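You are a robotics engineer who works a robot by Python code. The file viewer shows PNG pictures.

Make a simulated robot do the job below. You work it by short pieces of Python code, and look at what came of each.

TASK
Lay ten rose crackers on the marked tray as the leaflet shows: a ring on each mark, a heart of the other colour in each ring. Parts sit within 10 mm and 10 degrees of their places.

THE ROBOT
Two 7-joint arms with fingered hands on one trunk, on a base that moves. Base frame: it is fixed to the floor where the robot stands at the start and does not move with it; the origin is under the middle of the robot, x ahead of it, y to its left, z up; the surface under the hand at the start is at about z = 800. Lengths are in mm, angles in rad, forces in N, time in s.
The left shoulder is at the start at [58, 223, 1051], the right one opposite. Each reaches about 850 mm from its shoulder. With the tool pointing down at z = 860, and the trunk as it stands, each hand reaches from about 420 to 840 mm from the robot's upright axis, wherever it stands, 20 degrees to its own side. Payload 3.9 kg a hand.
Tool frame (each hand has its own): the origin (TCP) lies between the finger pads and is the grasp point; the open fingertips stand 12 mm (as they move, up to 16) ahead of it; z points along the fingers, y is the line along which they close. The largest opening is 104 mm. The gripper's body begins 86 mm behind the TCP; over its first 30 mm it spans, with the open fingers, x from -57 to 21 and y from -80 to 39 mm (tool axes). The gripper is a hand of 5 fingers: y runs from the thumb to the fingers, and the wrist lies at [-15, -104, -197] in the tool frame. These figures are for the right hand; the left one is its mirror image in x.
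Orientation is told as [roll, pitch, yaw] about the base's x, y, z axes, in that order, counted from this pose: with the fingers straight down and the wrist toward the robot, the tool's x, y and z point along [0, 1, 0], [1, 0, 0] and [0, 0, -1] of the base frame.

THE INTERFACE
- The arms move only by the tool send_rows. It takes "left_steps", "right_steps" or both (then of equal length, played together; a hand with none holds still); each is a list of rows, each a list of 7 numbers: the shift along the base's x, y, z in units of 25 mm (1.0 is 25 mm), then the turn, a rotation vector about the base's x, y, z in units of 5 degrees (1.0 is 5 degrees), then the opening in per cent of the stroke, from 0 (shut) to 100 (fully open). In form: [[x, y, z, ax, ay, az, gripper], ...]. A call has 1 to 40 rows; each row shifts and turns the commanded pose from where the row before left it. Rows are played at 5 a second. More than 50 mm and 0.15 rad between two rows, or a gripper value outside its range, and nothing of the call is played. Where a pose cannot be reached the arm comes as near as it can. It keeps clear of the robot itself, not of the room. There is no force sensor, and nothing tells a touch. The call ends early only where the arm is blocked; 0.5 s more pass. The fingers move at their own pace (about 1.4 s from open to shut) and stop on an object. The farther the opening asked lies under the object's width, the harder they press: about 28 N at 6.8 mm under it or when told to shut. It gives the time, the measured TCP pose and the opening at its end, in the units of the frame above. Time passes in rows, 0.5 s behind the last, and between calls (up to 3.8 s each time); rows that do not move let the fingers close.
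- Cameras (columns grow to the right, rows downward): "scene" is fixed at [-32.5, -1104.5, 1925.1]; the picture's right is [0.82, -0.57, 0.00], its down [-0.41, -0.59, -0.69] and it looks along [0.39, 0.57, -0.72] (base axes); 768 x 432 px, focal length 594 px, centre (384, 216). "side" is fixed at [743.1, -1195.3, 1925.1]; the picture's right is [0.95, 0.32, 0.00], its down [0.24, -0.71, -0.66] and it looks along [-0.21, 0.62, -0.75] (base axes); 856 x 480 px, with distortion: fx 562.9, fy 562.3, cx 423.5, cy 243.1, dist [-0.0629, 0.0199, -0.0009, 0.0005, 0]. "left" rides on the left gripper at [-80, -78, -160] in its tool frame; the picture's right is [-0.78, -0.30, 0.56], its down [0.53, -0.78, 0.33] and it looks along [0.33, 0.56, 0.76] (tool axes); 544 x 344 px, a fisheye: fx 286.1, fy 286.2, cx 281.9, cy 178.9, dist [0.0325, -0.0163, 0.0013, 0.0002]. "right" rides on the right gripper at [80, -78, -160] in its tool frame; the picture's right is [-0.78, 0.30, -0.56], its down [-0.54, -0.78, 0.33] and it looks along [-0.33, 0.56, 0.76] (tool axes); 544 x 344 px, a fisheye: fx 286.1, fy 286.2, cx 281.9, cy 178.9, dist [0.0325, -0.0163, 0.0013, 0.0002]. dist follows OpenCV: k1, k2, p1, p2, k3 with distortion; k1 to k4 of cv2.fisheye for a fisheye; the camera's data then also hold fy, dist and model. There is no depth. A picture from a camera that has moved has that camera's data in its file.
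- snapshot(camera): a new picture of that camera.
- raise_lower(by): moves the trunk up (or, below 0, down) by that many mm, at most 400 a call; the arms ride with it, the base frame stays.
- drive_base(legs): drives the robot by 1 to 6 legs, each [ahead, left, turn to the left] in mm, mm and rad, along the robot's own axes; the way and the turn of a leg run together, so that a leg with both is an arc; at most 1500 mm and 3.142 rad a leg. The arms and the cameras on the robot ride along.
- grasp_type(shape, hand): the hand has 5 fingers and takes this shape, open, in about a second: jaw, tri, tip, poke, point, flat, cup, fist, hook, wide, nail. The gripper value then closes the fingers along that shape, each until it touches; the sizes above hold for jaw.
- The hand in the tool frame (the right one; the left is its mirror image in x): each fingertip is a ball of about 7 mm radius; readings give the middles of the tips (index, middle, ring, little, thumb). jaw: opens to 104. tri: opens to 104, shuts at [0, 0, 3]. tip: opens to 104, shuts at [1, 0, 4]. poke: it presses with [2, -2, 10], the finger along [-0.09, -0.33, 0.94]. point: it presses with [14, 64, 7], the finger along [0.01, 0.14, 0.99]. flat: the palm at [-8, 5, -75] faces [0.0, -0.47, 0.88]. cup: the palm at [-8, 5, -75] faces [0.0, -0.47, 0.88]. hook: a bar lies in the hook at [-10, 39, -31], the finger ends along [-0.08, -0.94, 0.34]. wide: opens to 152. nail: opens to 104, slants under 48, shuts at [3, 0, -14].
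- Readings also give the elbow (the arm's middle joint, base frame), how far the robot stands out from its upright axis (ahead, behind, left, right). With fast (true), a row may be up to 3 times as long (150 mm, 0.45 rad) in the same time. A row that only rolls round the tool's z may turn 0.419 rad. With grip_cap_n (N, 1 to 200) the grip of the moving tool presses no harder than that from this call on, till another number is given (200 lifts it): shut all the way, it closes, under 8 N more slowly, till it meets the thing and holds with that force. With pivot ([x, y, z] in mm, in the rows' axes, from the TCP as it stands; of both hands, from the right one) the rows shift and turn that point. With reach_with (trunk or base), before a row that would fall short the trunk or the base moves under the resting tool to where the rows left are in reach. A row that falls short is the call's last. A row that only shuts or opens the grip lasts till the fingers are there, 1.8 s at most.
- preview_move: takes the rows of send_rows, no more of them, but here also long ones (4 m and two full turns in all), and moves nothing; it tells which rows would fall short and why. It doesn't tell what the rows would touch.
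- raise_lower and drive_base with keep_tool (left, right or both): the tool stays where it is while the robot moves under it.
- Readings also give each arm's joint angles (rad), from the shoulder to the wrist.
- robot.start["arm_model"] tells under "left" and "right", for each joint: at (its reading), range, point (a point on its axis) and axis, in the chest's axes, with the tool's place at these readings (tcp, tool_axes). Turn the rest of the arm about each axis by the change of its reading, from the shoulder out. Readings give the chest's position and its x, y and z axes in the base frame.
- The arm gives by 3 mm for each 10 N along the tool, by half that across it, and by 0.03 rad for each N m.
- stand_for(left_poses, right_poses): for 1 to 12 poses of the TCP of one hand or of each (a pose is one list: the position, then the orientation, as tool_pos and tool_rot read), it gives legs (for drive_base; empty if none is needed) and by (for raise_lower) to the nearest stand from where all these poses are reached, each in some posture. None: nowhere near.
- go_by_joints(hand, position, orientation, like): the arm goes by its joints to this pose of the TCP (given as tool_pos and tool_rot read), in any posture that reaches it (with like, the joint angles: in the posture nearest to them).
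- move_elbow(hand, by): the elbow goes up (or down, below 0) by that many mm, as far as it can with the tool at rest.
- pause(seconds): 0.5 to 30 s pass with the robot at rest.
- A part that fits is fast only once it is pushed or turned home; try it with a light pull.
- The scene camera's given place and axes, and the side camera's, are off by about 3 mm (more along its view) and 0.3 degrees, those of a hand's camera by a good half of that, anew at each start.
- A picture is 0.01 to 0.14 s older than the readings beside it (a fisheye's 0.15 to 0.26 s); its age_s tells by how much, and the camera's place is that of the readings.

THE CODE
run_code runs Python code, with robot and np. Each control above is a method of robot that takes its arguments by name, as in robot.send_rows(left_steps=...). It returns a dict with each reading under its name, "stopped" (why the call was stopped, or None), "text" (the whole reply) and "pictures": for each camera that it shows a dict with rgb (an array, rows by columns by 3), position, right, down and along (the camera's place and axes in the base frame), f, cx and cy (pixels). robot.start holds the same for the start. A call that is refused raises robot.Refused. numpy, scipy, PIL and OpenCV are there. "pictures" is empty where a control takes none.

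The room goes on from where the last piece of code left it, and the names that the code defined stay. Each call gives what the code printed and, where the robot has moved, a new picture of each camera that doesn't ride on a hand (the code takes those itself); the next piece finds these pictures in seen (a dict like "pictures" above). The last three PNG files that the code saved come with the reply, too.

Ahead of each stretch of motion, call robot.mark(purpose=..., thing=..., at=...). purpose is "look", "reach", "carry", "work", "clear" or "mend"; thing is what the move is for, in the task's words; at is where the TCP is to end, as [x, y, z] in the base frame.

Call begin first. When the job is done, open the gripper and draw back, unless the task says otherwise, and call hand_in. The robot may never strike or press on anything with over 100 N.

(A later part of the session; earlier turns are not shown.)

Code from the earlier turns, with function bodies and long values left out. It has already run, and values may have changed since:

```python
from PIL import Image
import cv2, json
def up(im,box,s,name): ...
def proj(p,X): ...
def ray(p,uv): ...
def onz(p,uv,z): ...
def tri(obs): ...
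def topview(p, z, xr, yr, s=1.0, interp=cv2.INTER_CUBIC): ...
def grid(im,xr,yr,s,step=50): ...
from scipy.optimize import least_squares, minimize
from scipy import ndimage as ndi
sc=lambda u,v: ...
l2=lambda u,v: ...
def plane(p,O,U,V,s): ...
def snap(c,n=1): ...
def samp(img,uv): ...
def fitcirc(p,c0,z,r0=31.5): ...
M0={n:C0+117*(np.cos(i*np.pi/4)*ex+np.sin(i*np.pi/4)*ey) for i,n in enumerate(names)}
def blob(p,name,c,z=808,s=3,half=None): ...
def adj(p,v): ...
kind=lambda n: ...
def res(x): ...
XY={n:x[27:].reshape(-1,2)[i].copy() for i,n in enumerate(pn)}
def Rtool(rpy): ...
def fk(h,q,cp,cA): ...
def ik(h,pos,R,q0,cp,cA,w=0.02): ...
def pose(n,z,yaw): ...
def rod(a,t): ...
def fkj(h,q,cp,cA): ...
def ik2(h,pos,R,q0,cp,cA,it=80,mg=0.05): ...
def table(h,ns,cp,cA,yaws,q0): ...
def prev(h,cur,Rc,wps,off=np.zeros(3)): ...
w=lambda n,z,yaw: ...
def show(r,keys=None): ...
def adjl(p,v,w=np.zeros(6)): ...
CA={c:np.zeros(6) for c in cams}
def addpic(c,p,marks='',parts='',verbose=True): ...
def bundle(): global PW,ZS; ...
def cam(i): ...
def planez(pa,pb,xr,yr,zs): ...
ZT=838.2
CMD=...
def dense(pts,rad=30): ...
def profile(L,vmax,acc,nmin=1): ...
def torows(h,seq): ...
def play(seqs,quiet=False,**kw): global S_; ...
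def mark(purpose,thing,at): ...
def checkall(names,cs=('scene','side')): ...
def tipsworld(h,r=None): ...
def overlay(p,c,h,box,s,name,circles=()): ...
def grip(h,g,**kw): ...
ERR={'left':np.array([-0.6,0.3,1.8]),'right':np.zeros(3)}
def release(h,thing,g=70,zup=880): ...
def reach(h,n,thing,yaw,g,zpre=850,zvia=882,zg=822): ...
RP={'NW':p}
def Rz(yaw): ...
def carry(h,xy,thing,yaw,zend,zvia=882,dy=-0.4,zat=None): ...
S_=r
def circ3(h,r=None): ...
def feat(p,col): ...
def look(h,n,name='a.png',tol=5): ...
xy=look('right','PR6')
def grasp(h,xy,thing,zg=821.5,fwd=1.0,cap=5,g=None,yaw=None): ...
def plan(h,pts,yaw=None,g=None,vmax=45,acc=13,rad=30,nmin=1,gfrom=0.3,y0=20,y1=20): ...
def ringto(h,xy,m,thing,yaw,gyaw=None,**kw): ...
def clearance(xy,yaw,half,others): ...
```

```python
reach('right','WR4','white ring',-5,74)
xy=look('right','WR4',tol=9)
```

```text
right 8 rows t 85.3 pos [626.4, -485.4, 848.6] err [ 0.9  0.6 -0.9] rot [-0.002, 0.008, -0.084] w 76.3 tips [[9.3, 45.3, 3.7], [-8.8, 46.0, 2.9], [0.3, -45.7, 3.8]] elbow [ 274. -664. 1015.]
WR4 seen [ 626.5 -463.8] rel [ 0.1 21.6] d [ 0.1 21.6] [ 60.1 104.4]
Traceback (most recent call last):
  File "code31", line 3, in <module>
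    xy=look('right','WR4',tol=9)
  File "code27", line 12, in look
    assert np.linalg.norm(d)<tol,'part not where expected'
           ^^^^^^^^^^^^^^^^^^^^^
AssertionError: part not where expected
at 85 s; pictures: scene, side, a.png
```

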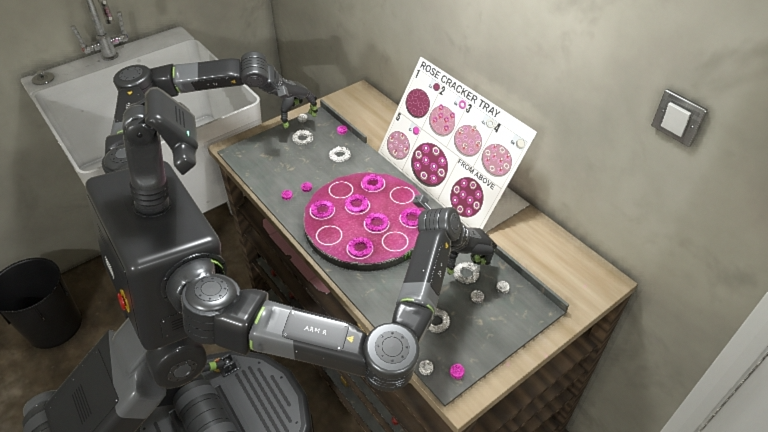

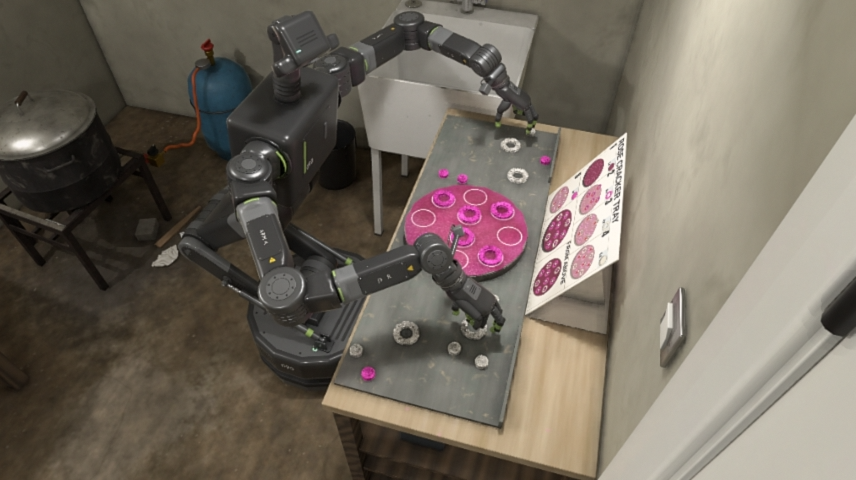

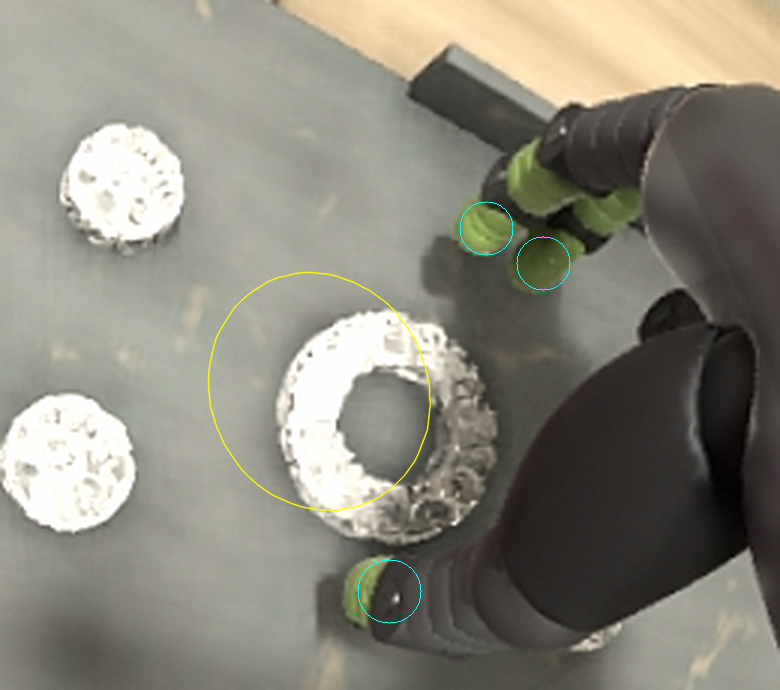

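```python
def featimg(p,col):
    im=p['rgb'].astype(float)
    if col=='P': return np.clip(((im[...,0]+im[...,2])/2-im[...,1])/(im.max(-1)+25),-1,0.5)*1.5
    return np.log(im.min(-1)+10)
def silh(q,c,r,z0,z1,n=90,inner=False):
    a=np.linspace(0,2*np.pi,n,endpoint=False); N=np.c_[np.cos(a),np.sin(a)]
    away=((c+r*N-q['position'][:2])*N).sum(1)>0
    z=np.where(away^inner,z1,z0); return N,z
def edgefit(q,c0,col,r,z0,z1,rin=None,span=8,freer=False):
    f=ndi.gaussian_filter(featimg(q,col),0.7)
    def sc(v):
        c=v[:2]; rr=v[2] if freer else r; tot=[]
        for R_,inner in ([(rr,False)]+([(rin,True)] if rin else [])):
            N,z=silh(q,c,R_,z0,z1,90 if not inner else 50,inner)
            g=lambda d: samp(f,proj(q,np.c_[c+(R_+d)*N,z]))
            e=(g(-1)+g(-2)-g(1)-g(2))/2*(-1 if inner else 1); tot.append(0.4*np.tanh(e/0.4))
        return -np.concatenate(tot).mean()
    best=min((sc(np.array([c0[0]+i,c0[1]+j,r])),i,j) for i in np.arange(-span,span+.1,1.5) for j in np.arange(-span,span+.1,1.5))
    x=np.array([c0[0]+best[1],c0[1]+best[2],r])
    s=minimize(sc,x,method='Nelder-Mead',options=dict(initial_simplex=x+np.vstack([np.zeros(3),.7*np.eye(3)]),xatol=.05,fatol=1e-4))
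    return s.x[:2],(s.x[2] if freer else r),-s.fun
def drawsil(p,h,items,name,s=3,box=None,tips=True):
    box=box or ((120,100,380,330) if h=='right' else (180,100,440,330))
    return overlay(p,h,h if tips else None,box,s,name,[(*c,z,r,col) for c,r,z0,z1 in items for z,col in((z0,(255,255,0)),(z1,(0,255,0)))])
def look(h,n,name='a.png',tol=5):
    p=snap(h,2); q=adjl(p,CA[h]); ring=n[1]=='R'
    geo=(29.7,812,819) if ring else (HR,HZ0,HZ1)
    c,r,sc=edgefit(q,XY[n],n[0],*geo,rin=17 if ring else None,freer=True)
    rel=c-np.array(S_[h+'_tool_pos'][:2]); xy=CMD[h]['p'][:2]+ERR[h][:2]+rel; d=xy-XY[n]
    print(n,'seen',np.round(c,1),'r',round(r,1),'score',round(sc,2),'rel',np.round(rel,1),'d',np.round(d,1))
    drawsil(p,h,[(c,r,*geo[1:])],name)
    assert np.linalg.norm(d)<tol and sc>0.12,'part not where expected'
    return XY[n]+0.8*d
HR,HZ0,HZ1=14,813,824
xy=look('right','WR4')
p=snap('right',3); PR3_=p; up(p['rgb'],(110,130,210,290),7,'b.png')
```

```text
WR4 seen [ 625. -484.] r 29.5 score 0.27 rel [-1.4  1.4] d [-1.4  1.4]
at 85 s; pictures: a.png, b.png
```

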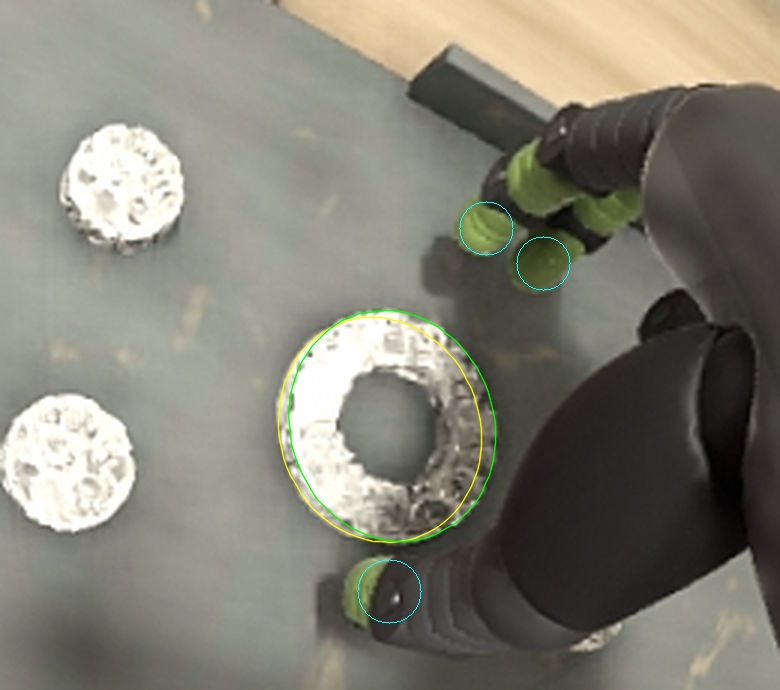

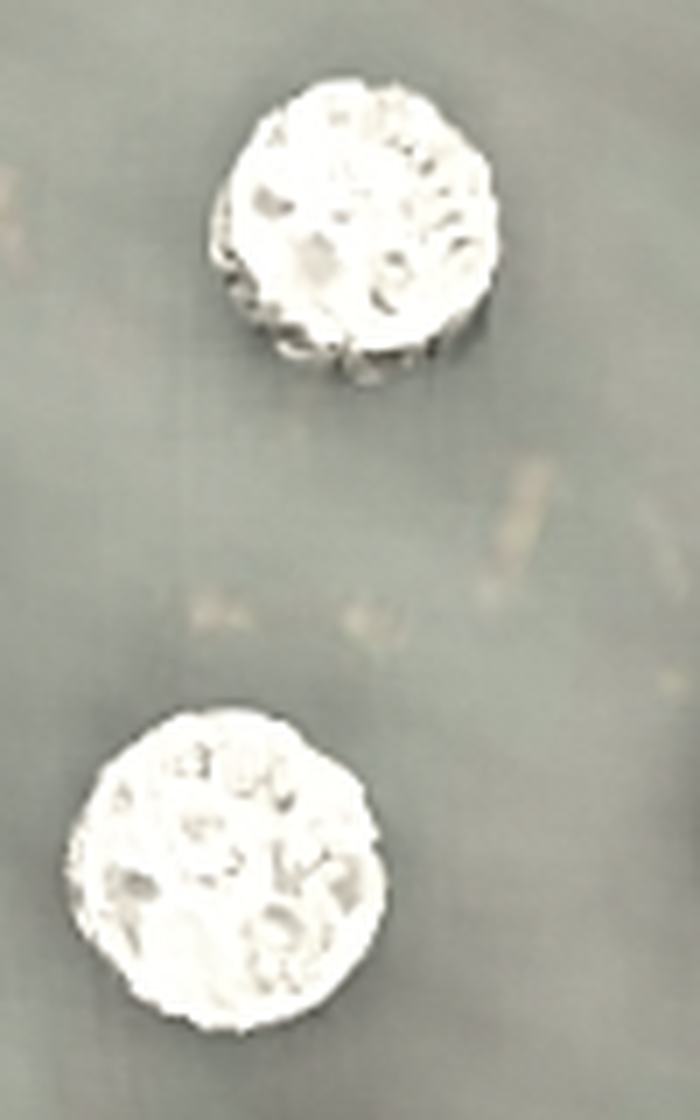

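```python
def ringto(h,xy,m,thing,yaw,gyaw=None,gopen=70,**kw):
    cc,R=grasp(h,xy,thing,yaw=gyaw,**kw); assert 31<R<38,'no ring'
    carry(h,XY[m],thing,yaw,849.7); cc,R=circ3(h); assert 31<R<38,'lost'
    release(h,thing,g=gopen); p=snap(h,2); RP[m]=p
    box=(120,100,380,330) if h=='right' else (180,100,440,330)
    overlay(p,h,None,box,3,'b.png',[(*XY[m],ZT,31,(255,255,0))])
ringto('right',xy,'E','white ring',3,gopen=65)
reach('right','WR3','white ring',0,74)
xy=look('right','WR3')
```

```text
right 6 rows t 88.0 pos [626.2, -485.9, 821.3] err [ 0.8 -1.   0.3] rot [-0.002, 0.008, -0.086] w 51.0 tips [[8.9, 31.4, 3.5], [-9.4, 33.5, 4.0], [0.1, -34.9, 2.4]] elbow [ 272. -667. 1001.]
grip circle [-0.1 -0.6] 34.3
right 12 rows t 90.6 pos [532.6, -325.5, 849.2] err [0.5 0.4 0. ] rot [0.0, -0.001, 0.053] w 50.5 tips [[8.9, 31.4, 3.5], [-9.1, 32.3, 4.5], [0.1, -34.9, 2.4]] elbow [ 313. -624. 1008.]
grip circle (array([ 1.80411242e-16, -9.18258427e-01]), np.float64(33.98174157303371))
right 5 rows t 93.4 pos [532.5, -325.2, 879.5] err [ 0.4  0.7 -0.5] rot [-0.002, 0.0, 0.053] w 67.8 tips [[9.4, 40.6, 4.4], [-8.2, 40.8, 4.2], [1.0, -42.2, 2.4]] elbow [ 317. -625. 1027.]
right 9 rows t 95.7 pos [483.0, -553.5, 849.1] err [ 0.8 -2.1 -0.4] rot [0.001, 0.003, 0.001] w 75.4 tips [[8.9, 46.2, 3.6], [-8.0, 44.6, 3.3], [0.2, -45.5, 3.1]] elbow [ 130. -743. 1035.]
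WR3 seen [ 481.6 -550.1] r 29.4 score 0.28 rel [-1.4  3.4] d [-1.4  3.4]
at 96 s; pictures: scene, side, b.png, a.png
```

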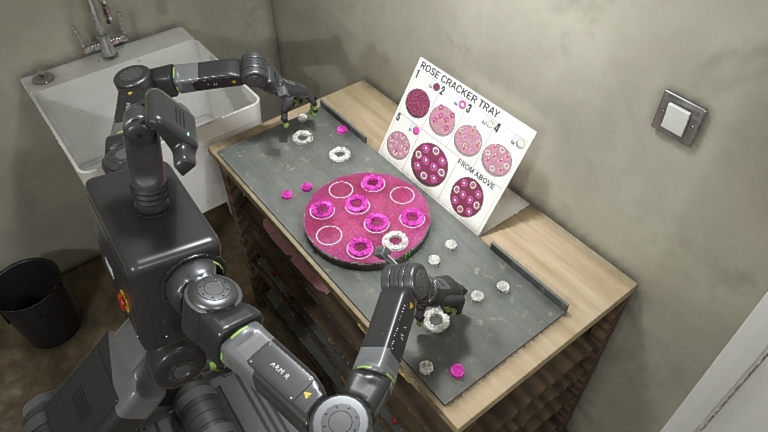

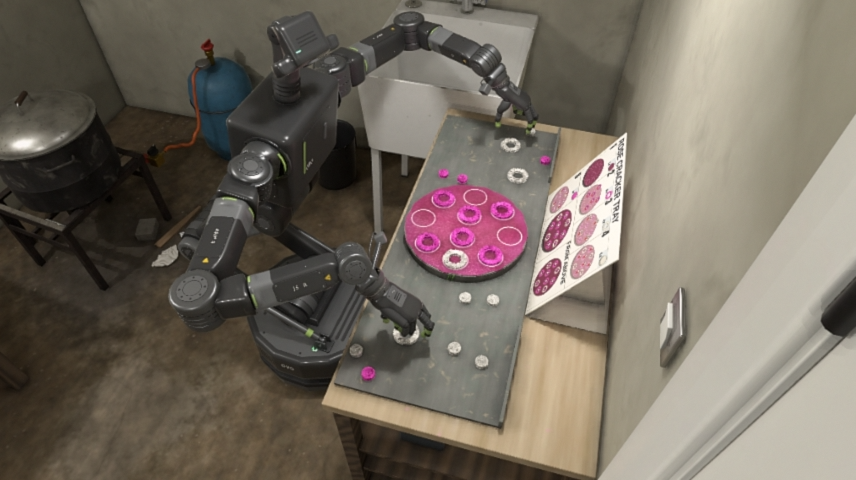

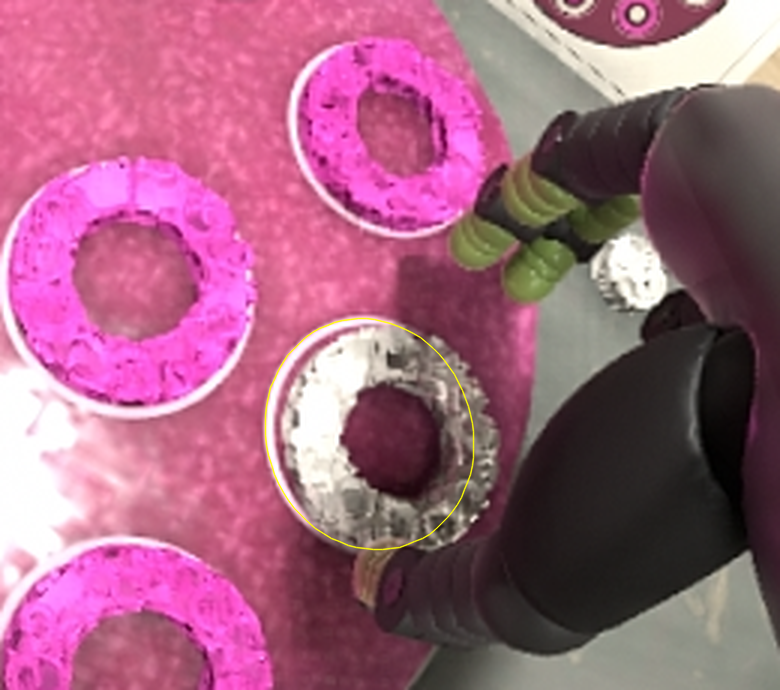

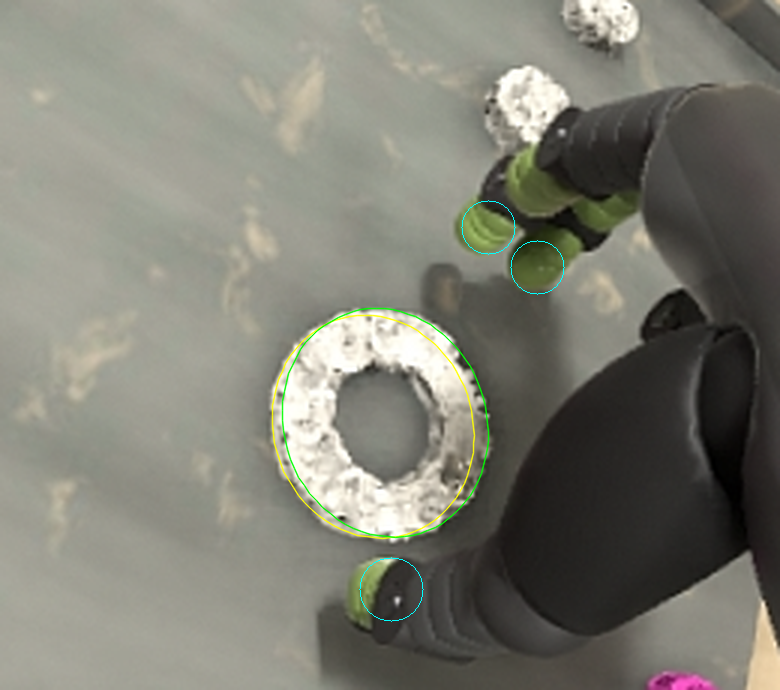

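```python
ringto('right',xy,'S','white ring',5)
t=np.r_[XY['WH4'],880]; mark('clear','white ring',t)
r=play({'right':plan('right',[t-ERR['right']],yaw=-10,g=42)})
xy=look('left','WR1',tol=6)
```

```text
right 6 rows t 98.5 pos [481.0, -550.8, 820.9] err [-1.1 -2.1 -0.1] rot [0.002, 0.001, 0.001] w 55.2 tips [[9.1, 30.3, 3.8], [-9.3, 33.0, 3.5], [-0.5, -37.2, 3.0]] elbow [ 132. -744. 1031.]
grip circle [-0.3 -2.2] 35.0
right 16 rows t 102.2 pos [412.0, -216.6, 850.2] err [ 0.4 -0.8  1. ] rot [0.001, 0.0, 0.087] w 52.8 tips [[9.8, 31.2, 4.5], [-9.3, 33.0, 3.5], [-1.0, -36.1, 2.3]] elbow [ 365. -539. 1022.]
grip circle (array([-0.375     , -1.33135997]), np.float64(34.76864002932552))
right 5 rows t 104.4 pos [411.9, -216.6, 879.6] err [ 0.3 -0.8 -0.4] rot [0.001, 0.002, 0.087] w 75.1 tips [[9.3, 43.4, 3.9], [-9.2, 43.3, 4.4], [-0.2, -44.2, 2.6]] elbow [ 366. -537. 1041.]
right 12 rows t 107.6 pos [599.0, -558.1, 879.1] err [-0.3 -2.4 -0.4] rot [-0.001, 0.003, -0.174] w 43.3 tips [[9.5, 28.9, 4.2], [-9.4, 28.6, 4.1], [-0.4, -30.3, 3.1]] elbow [ 232. -704. 1038.]
WR1 seen [556.3 185.6] r 29.7 score 0.32 rel [ 0.6 -4.3] d [ 0.6 -4.3]
at 108 s; pictures: scene, side, b.png, a.png
```

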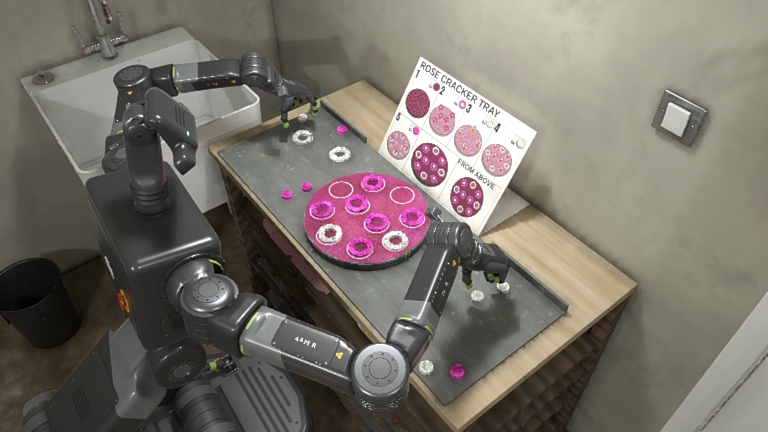

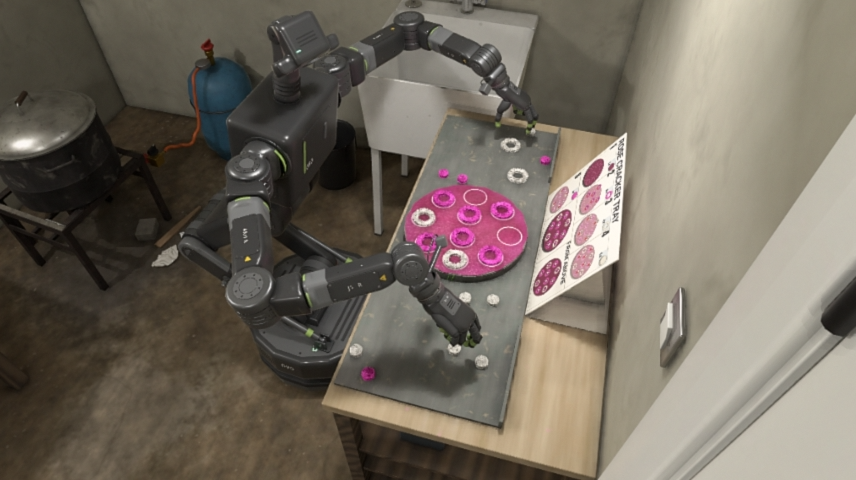

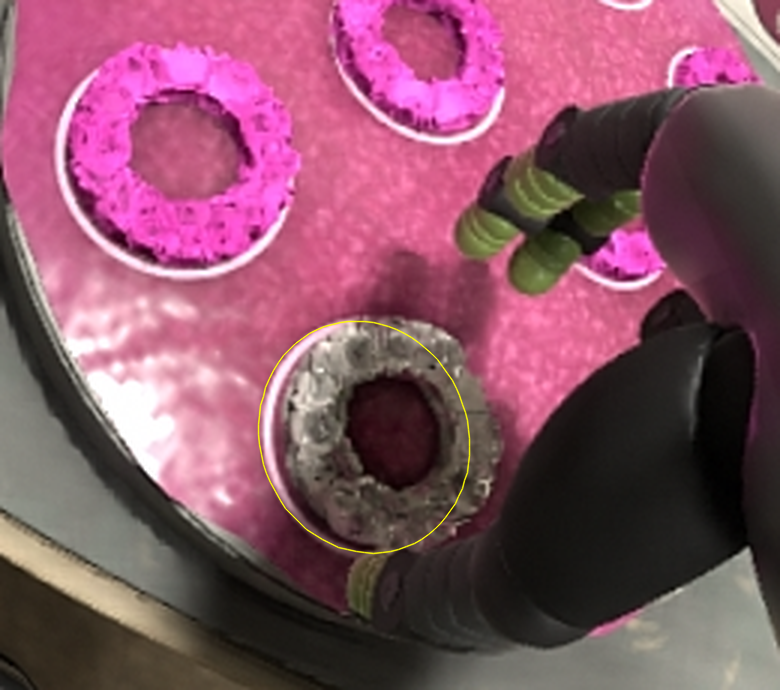

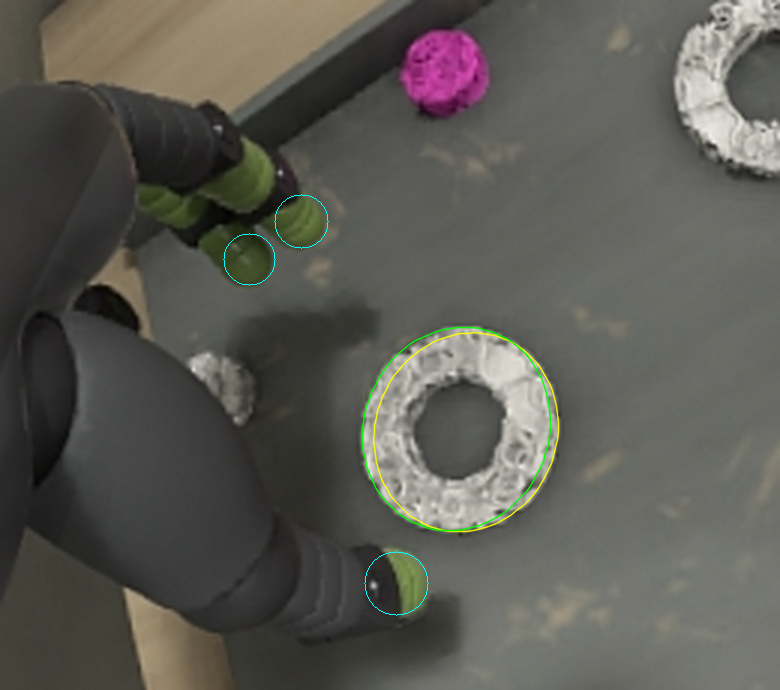

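```python
ERR['left']=np.array([-0.3,0.3,0.6])
ringto('left',xy,'W','white ring',2,gopen=65)
reach('left','WR2','white ring',0,74)
xy=look('left','WR2')
```

```text
left 8 rows t 111.6 pos [557.0, 184.1, 822.1] err [-2.   0.2  1.2] rot [-0.001, -0.001, 0.086] w 52.0 tips [[-9.0, 30.5, 4.1], [9.1, 30.8, 4.1], [-0.3, -36.2, 3.0]] elbow [ 180.  326. 1038.]
grip circle [-0.1 -2.2] 34.0
left 15 rows t 115.5 pos [519.9, -95.0, 850.7] err [-1.7 -0.8  1.6] rot [-0.001, 0.0, 0.034] w 52.0 tips [[-9.3, 31.1, 3.8], [9.1, 30.8, 4.1], [-0.3, -36.2, 3.0]] elbow [ 326.  210. 1050.]
grip circle (array([-0.2       , -1.99476917]), np.float64(34.20523082650782))
left 5 rows t 117.7 pos [520.9, -95.0, 881.2] err [-0.7 -0.8  1.2] rot [-0.002, 0.001, 0.036] w 67.2 tips [[-8.3, 40.1, 3.4], [7.9, 39.7, 4.2], [-0.2, -41.6, 2.7]] elbow [ 327.  210. 1065.]
left 8 rows t 120.2 pos [607.5, 55.5, 850.3] err [-0.3 -1.5  0.9] rot [0.004, 0.001, -0.006] w 75.4 tips [[-7.8, 44.8, 3.6], [8.7, 45.1, 3.3], [-0.2, -46.3, 2.7]] elbow [ 275.  268. 1046.]
WR2 seen [606.7  55.3] r 29.1 score 0.31 rel [-0.8 -0.2] d [-0.8 -0.2]
at 120 s; pictures: scene, side, b.png, a.png
```

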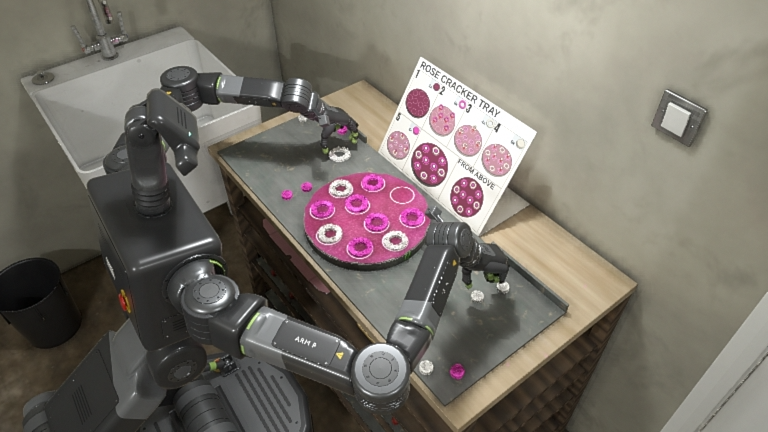

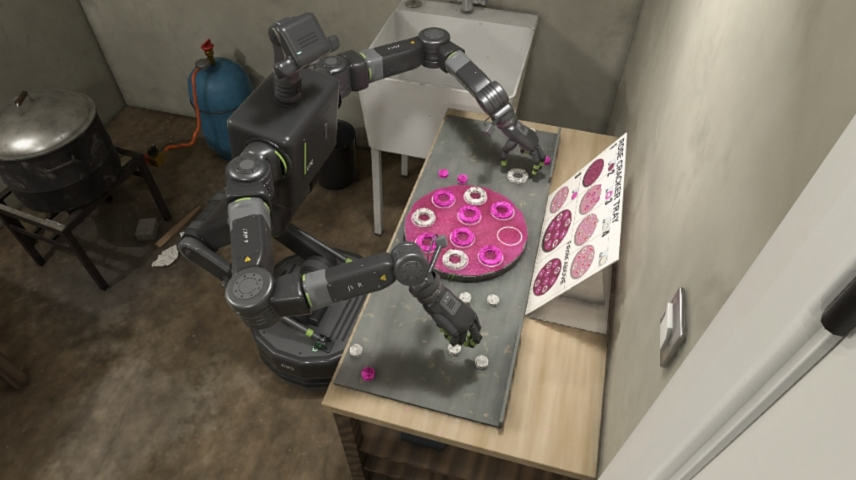

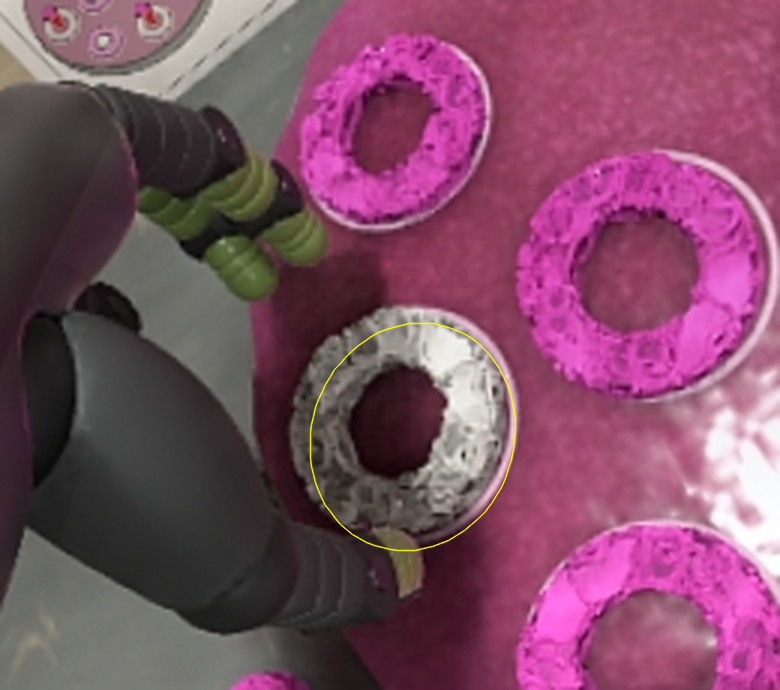

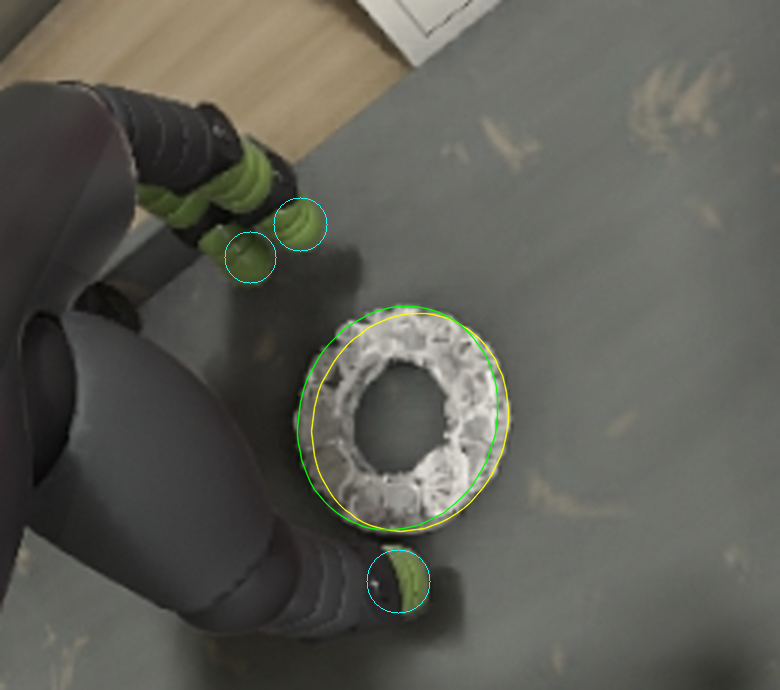

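```python
ringto('left',xy,'N','white ring',-8)
reach('left','WH1','white heart',10,44,zpre=852,zg=826)
xy=look('left','WH1')
PL5=snap('left',3); up(PL5['rgb'],(260,170,370,290),8,'a.png')
SC=snap('scene',4); SD=snap('side',4)
xr=(350,700); yr=(-385,-35)
ims=[]
for c,pp in(('scene',SC),('side',SD)):
    im=topview(adjl(pp,CA[c]),847,xr,yr,2.2)
    for n in M0: cv2.circle(im,(int((yr[1]-XY[n][1])*2.2),int((xr[1]-XY[n][0])*2.2)),int(17*2.2),(0,255,0),1,cv2.LINE_AA)
    ims.append(im)
Image.fromarray(np.hstack(ims)).save('c.png')
```

```text
left 6 rows t 123.1 pos [607.8, 57.0, 822.7] err [-0.4  0.2  1.8] rot [0.004, 0.001, -0.005] w 51.7 tips [[-9.1, 32.1, 4.4], [8.7, 31.7, 4.0], [0.2, -35.1, 2.8]] elbow [ 268.  268. 1035.]
grip circle [-0. -1.] 34.1
left 14 rows t 126.1 pos [641.9, -205.1, 850.9] err [-0.4 -0.8  1.8] rot [-0.002, -0.001, -0.141] w 51.3 tips [[-9.1, 32.1, 4.4], [8.7, 31.7, 4.0], [0.2, -35.1, 2.8]] elbow [ 381.   86. 1050.]
grip circle (array([-8.32667268e-17, -1.00888060e+00]), np.float64(34.09111940298508))
left 5 rows t 129.2 pos [640.9, -203.9, 879.8] err [-1.4  0.4 -0.2] rot [0.0, 0.001, -0.141] w 72.2 tips [[-9.4, 42.5, 3.5], [9.0, 44.5, 3.8], [0.5, -45.5, 3.0]] elbow [ 383.   88. 1066.]
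left 15 rows t 133.3 pos [602.8, 267.7, 852.2] err [ 0.1 -0.4  0.8] rot [-0.002, 0.005, 0.171] w 45.3 tips [[-9.3, 30.3, 4.0], [8.8, 30.4, 3.9], [0.5, -30.3, 2.7]] elbow [ 198.  315. 1047.]
WH1 seen [601.7 264.9] r 13.9 score 0.34 rel [-1.1 -2.8] d [-1.1 -2.8]
at 133 s; pictures: scene, side, b.png, a.png, c.png
```

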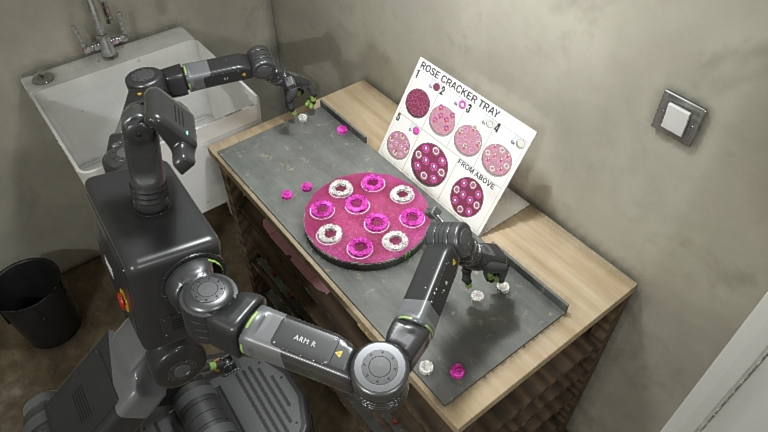

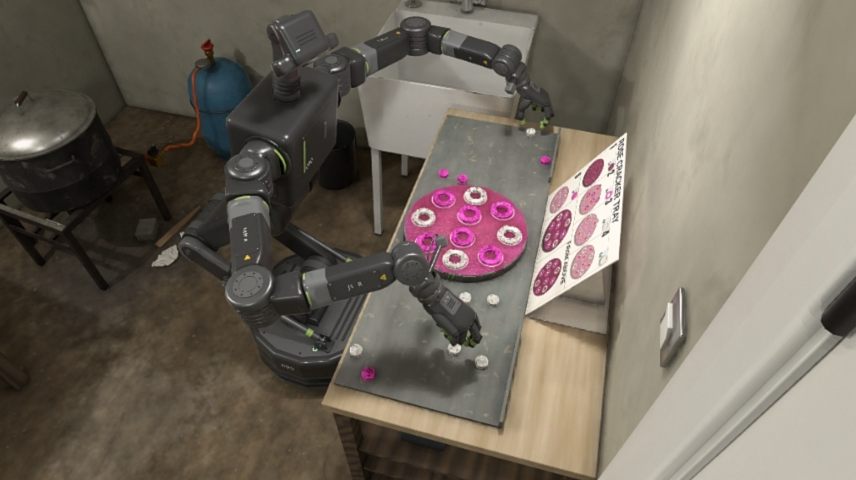

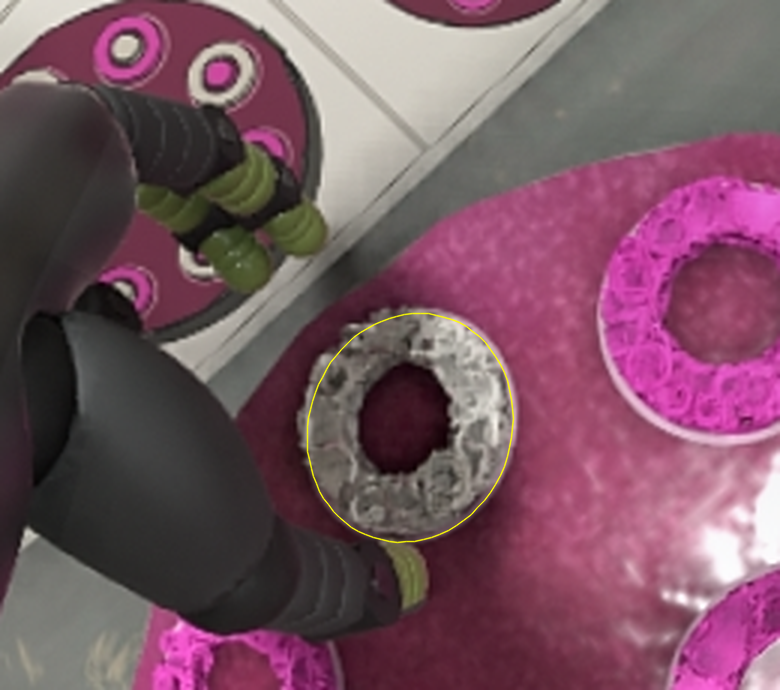

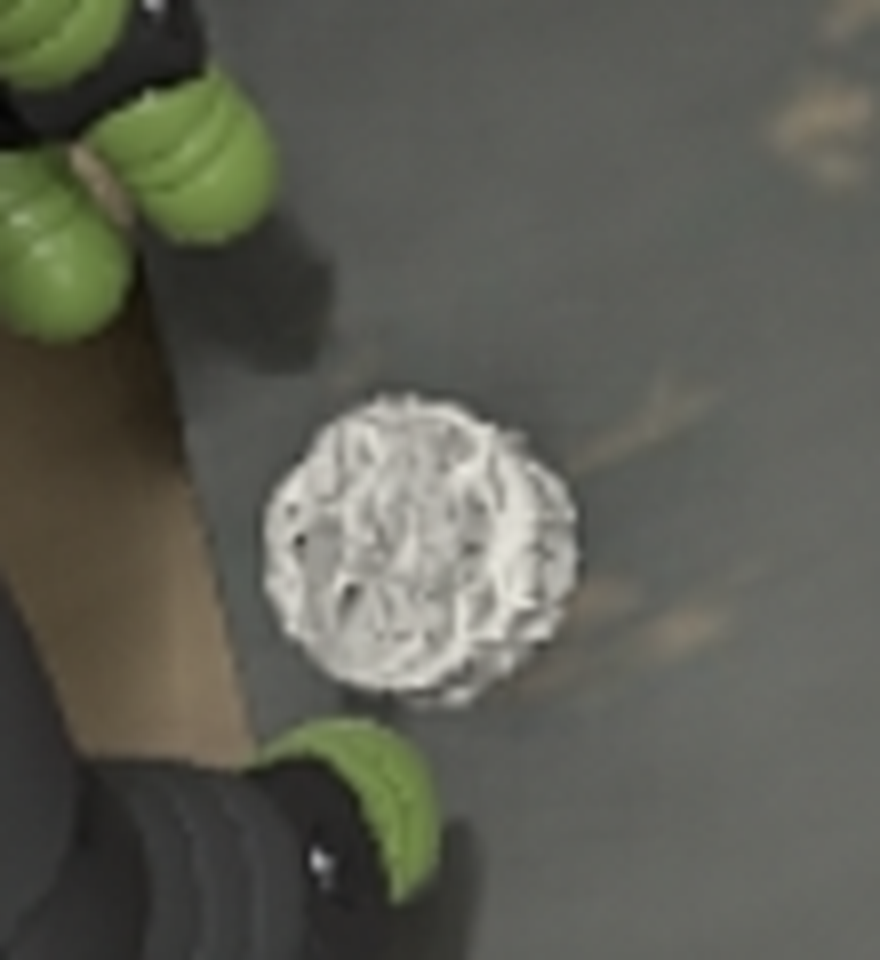

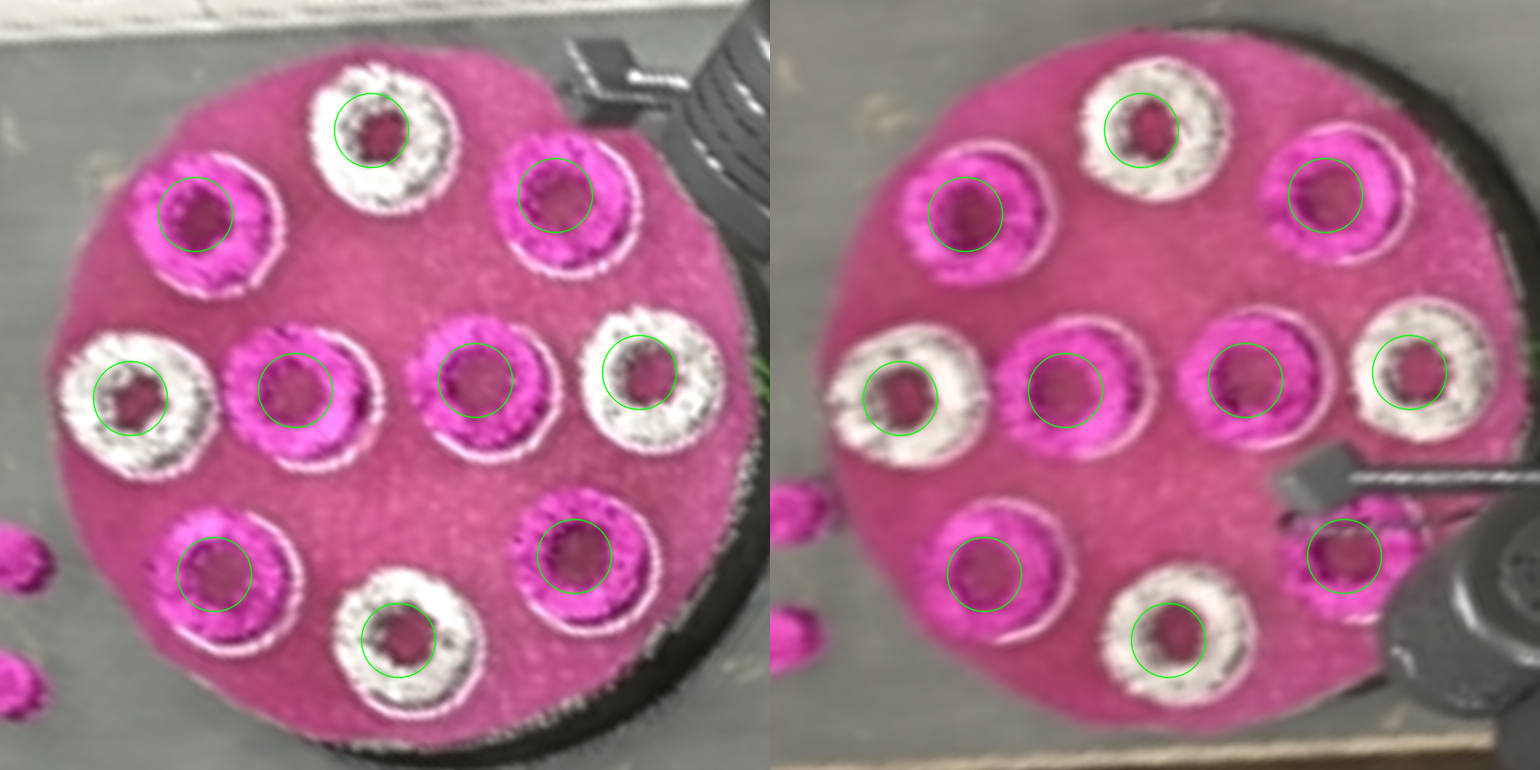

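```python
ZH=824.0
cc,R=grasp('left',xy,'white heart',zg=ZH,fwd=0.7,cap=4)
ZG=S_['left_tool_pos'][2]
p=snap('left',2); overlay(p,'left','left',(250,160,370,290),7,'a.png');
```

```text
left 6 rows t 136.2 pos [601.9, 265.4, 823.9] err [-0.6 -0.6  0.5] rot [-0.002, 0.005, 0.171] w 20.3 tips [[-7.8, 17.2, 4.0], [9.0, 16.7, 4.2], [0.3, -20.1, 3.1]] elbow [ 198.  316. 1039.]
grip circle [ 0.5 -0.6] 19.5
at 136 s; pictures: scene, side, a.png
```

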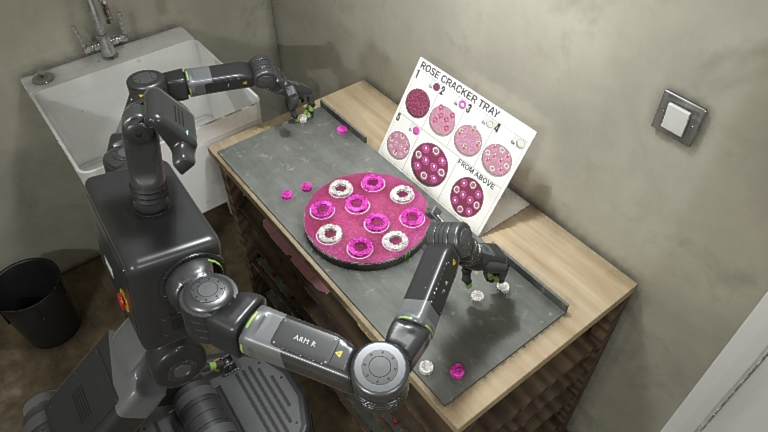

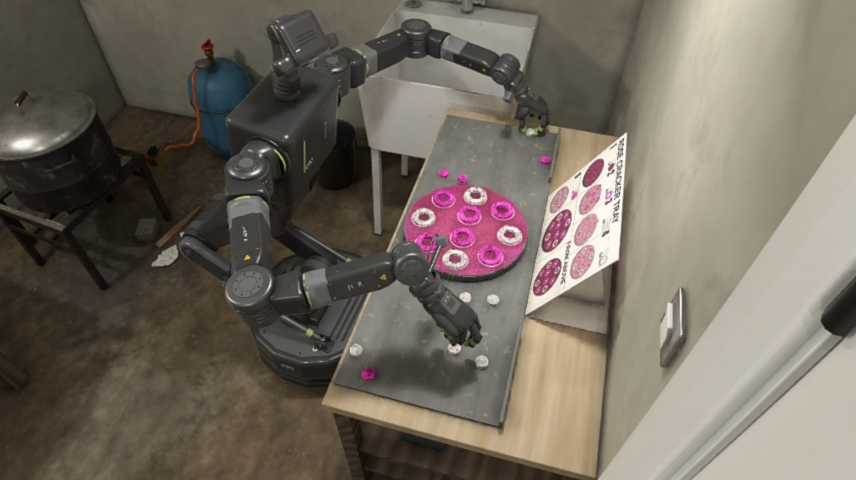

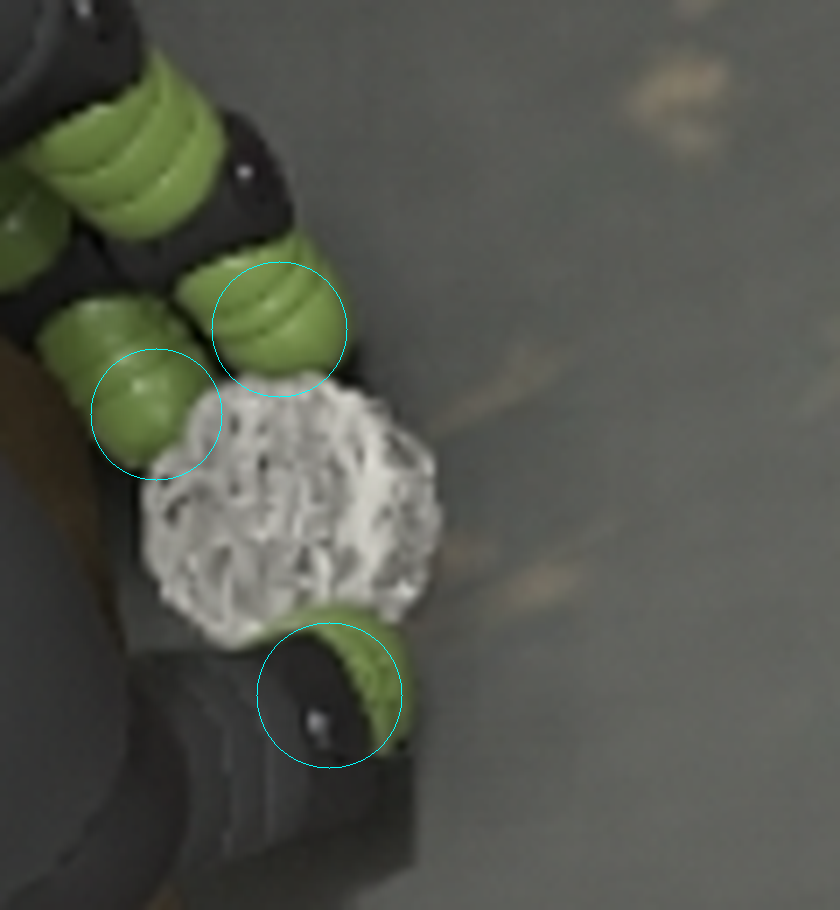

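```python
def over(h,m,thing,yaw,zpre=869,zvia=886):
    c=CMD[h]['p']; cc,R=circ3(h); off=(Rz(yaw)@np.r_[cc,0])[:2]
    t=np.r_[RING[m]-off,zpre]; mark('carry',thing,np.r_[t[:2],860]); t=t-ERR[h]
    seq=plan(h,[np.r_[c[:2],zvia],np.r_[t[:2],zvia],t],yaw=yaw,vmax=42,acc=9,rad=25)
    return play({h:seq})
RING={m:XY[m].copy() for m in M0}
_fi=featimg
def featimg(p,col):
    im=p['rgb'].astype(float); R_,G_,B_=im[...,0],im[...,1],im[...,2]
    if col=='p': return (B_-G_)/(R_+20)*3     # magenta against the tray
    if col=='w': return G_/(np.maximum(R_,B_)+10)*1.5   # white against pink
    return _fi(p,col)
over('left','NW','white heart',-5)
p=snap('left',3); PH_=p; q=adjl(p,CA['left'])
c,r,sc=edgefit(q,RING['NW'],'p',29.5,840,847,span=4.5,freer=True); print(c,r,sc,RING['NW'])
tp=np.array(S_['left_tool_pos']); cc,R=circ3('left'); hc=tp[:2]+(Rz(-5)@np.r_[cc,0])[:2]; zb=tp[2]-14
c2,r2,sc2=edgefit(q,hc,'w',14,zb+1,zb+13,span=3); print(c2,r2,sc2,hc,R)
drawsil(p,'left',[(c,r,840,847),(c,17,840,847),(c2,r2,zb+1,zb+13)],'a.png',6,(230,150,400,310));
Image.fromarray(np.hstack([np.clip(featimg(p,k)[150:310,230:400]*s,0,255).astype(np.uint8) for k,s in(('p',120),('w',160))])).resize((1360,640)).save('b.png')
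```

```text
left 16 rows t 140.4 pos [602.8, -125.7, 869.7] err [-0.6 -1.2  1.3] rot [0.004, 0.002, -0.085] w 20.0 tips [[-8.8, 16.2, 3.7], [9.0, 16.7, 4.2], [-1.1, -20.5, 4.1]] elbow [ 356.  165. 1059.]
[ 600.45634209 -125.37080686] 29.27772420864828 0.21052987518914162 [ 602.50461277 -123.66281272]
[ 601.6149329  -125.27053984] 14 0.22289985936964657 [ 601.80690299 -126.11502519] 19.546853856562922
at 140 s; pictures: scene, side, a.png, b.png
```

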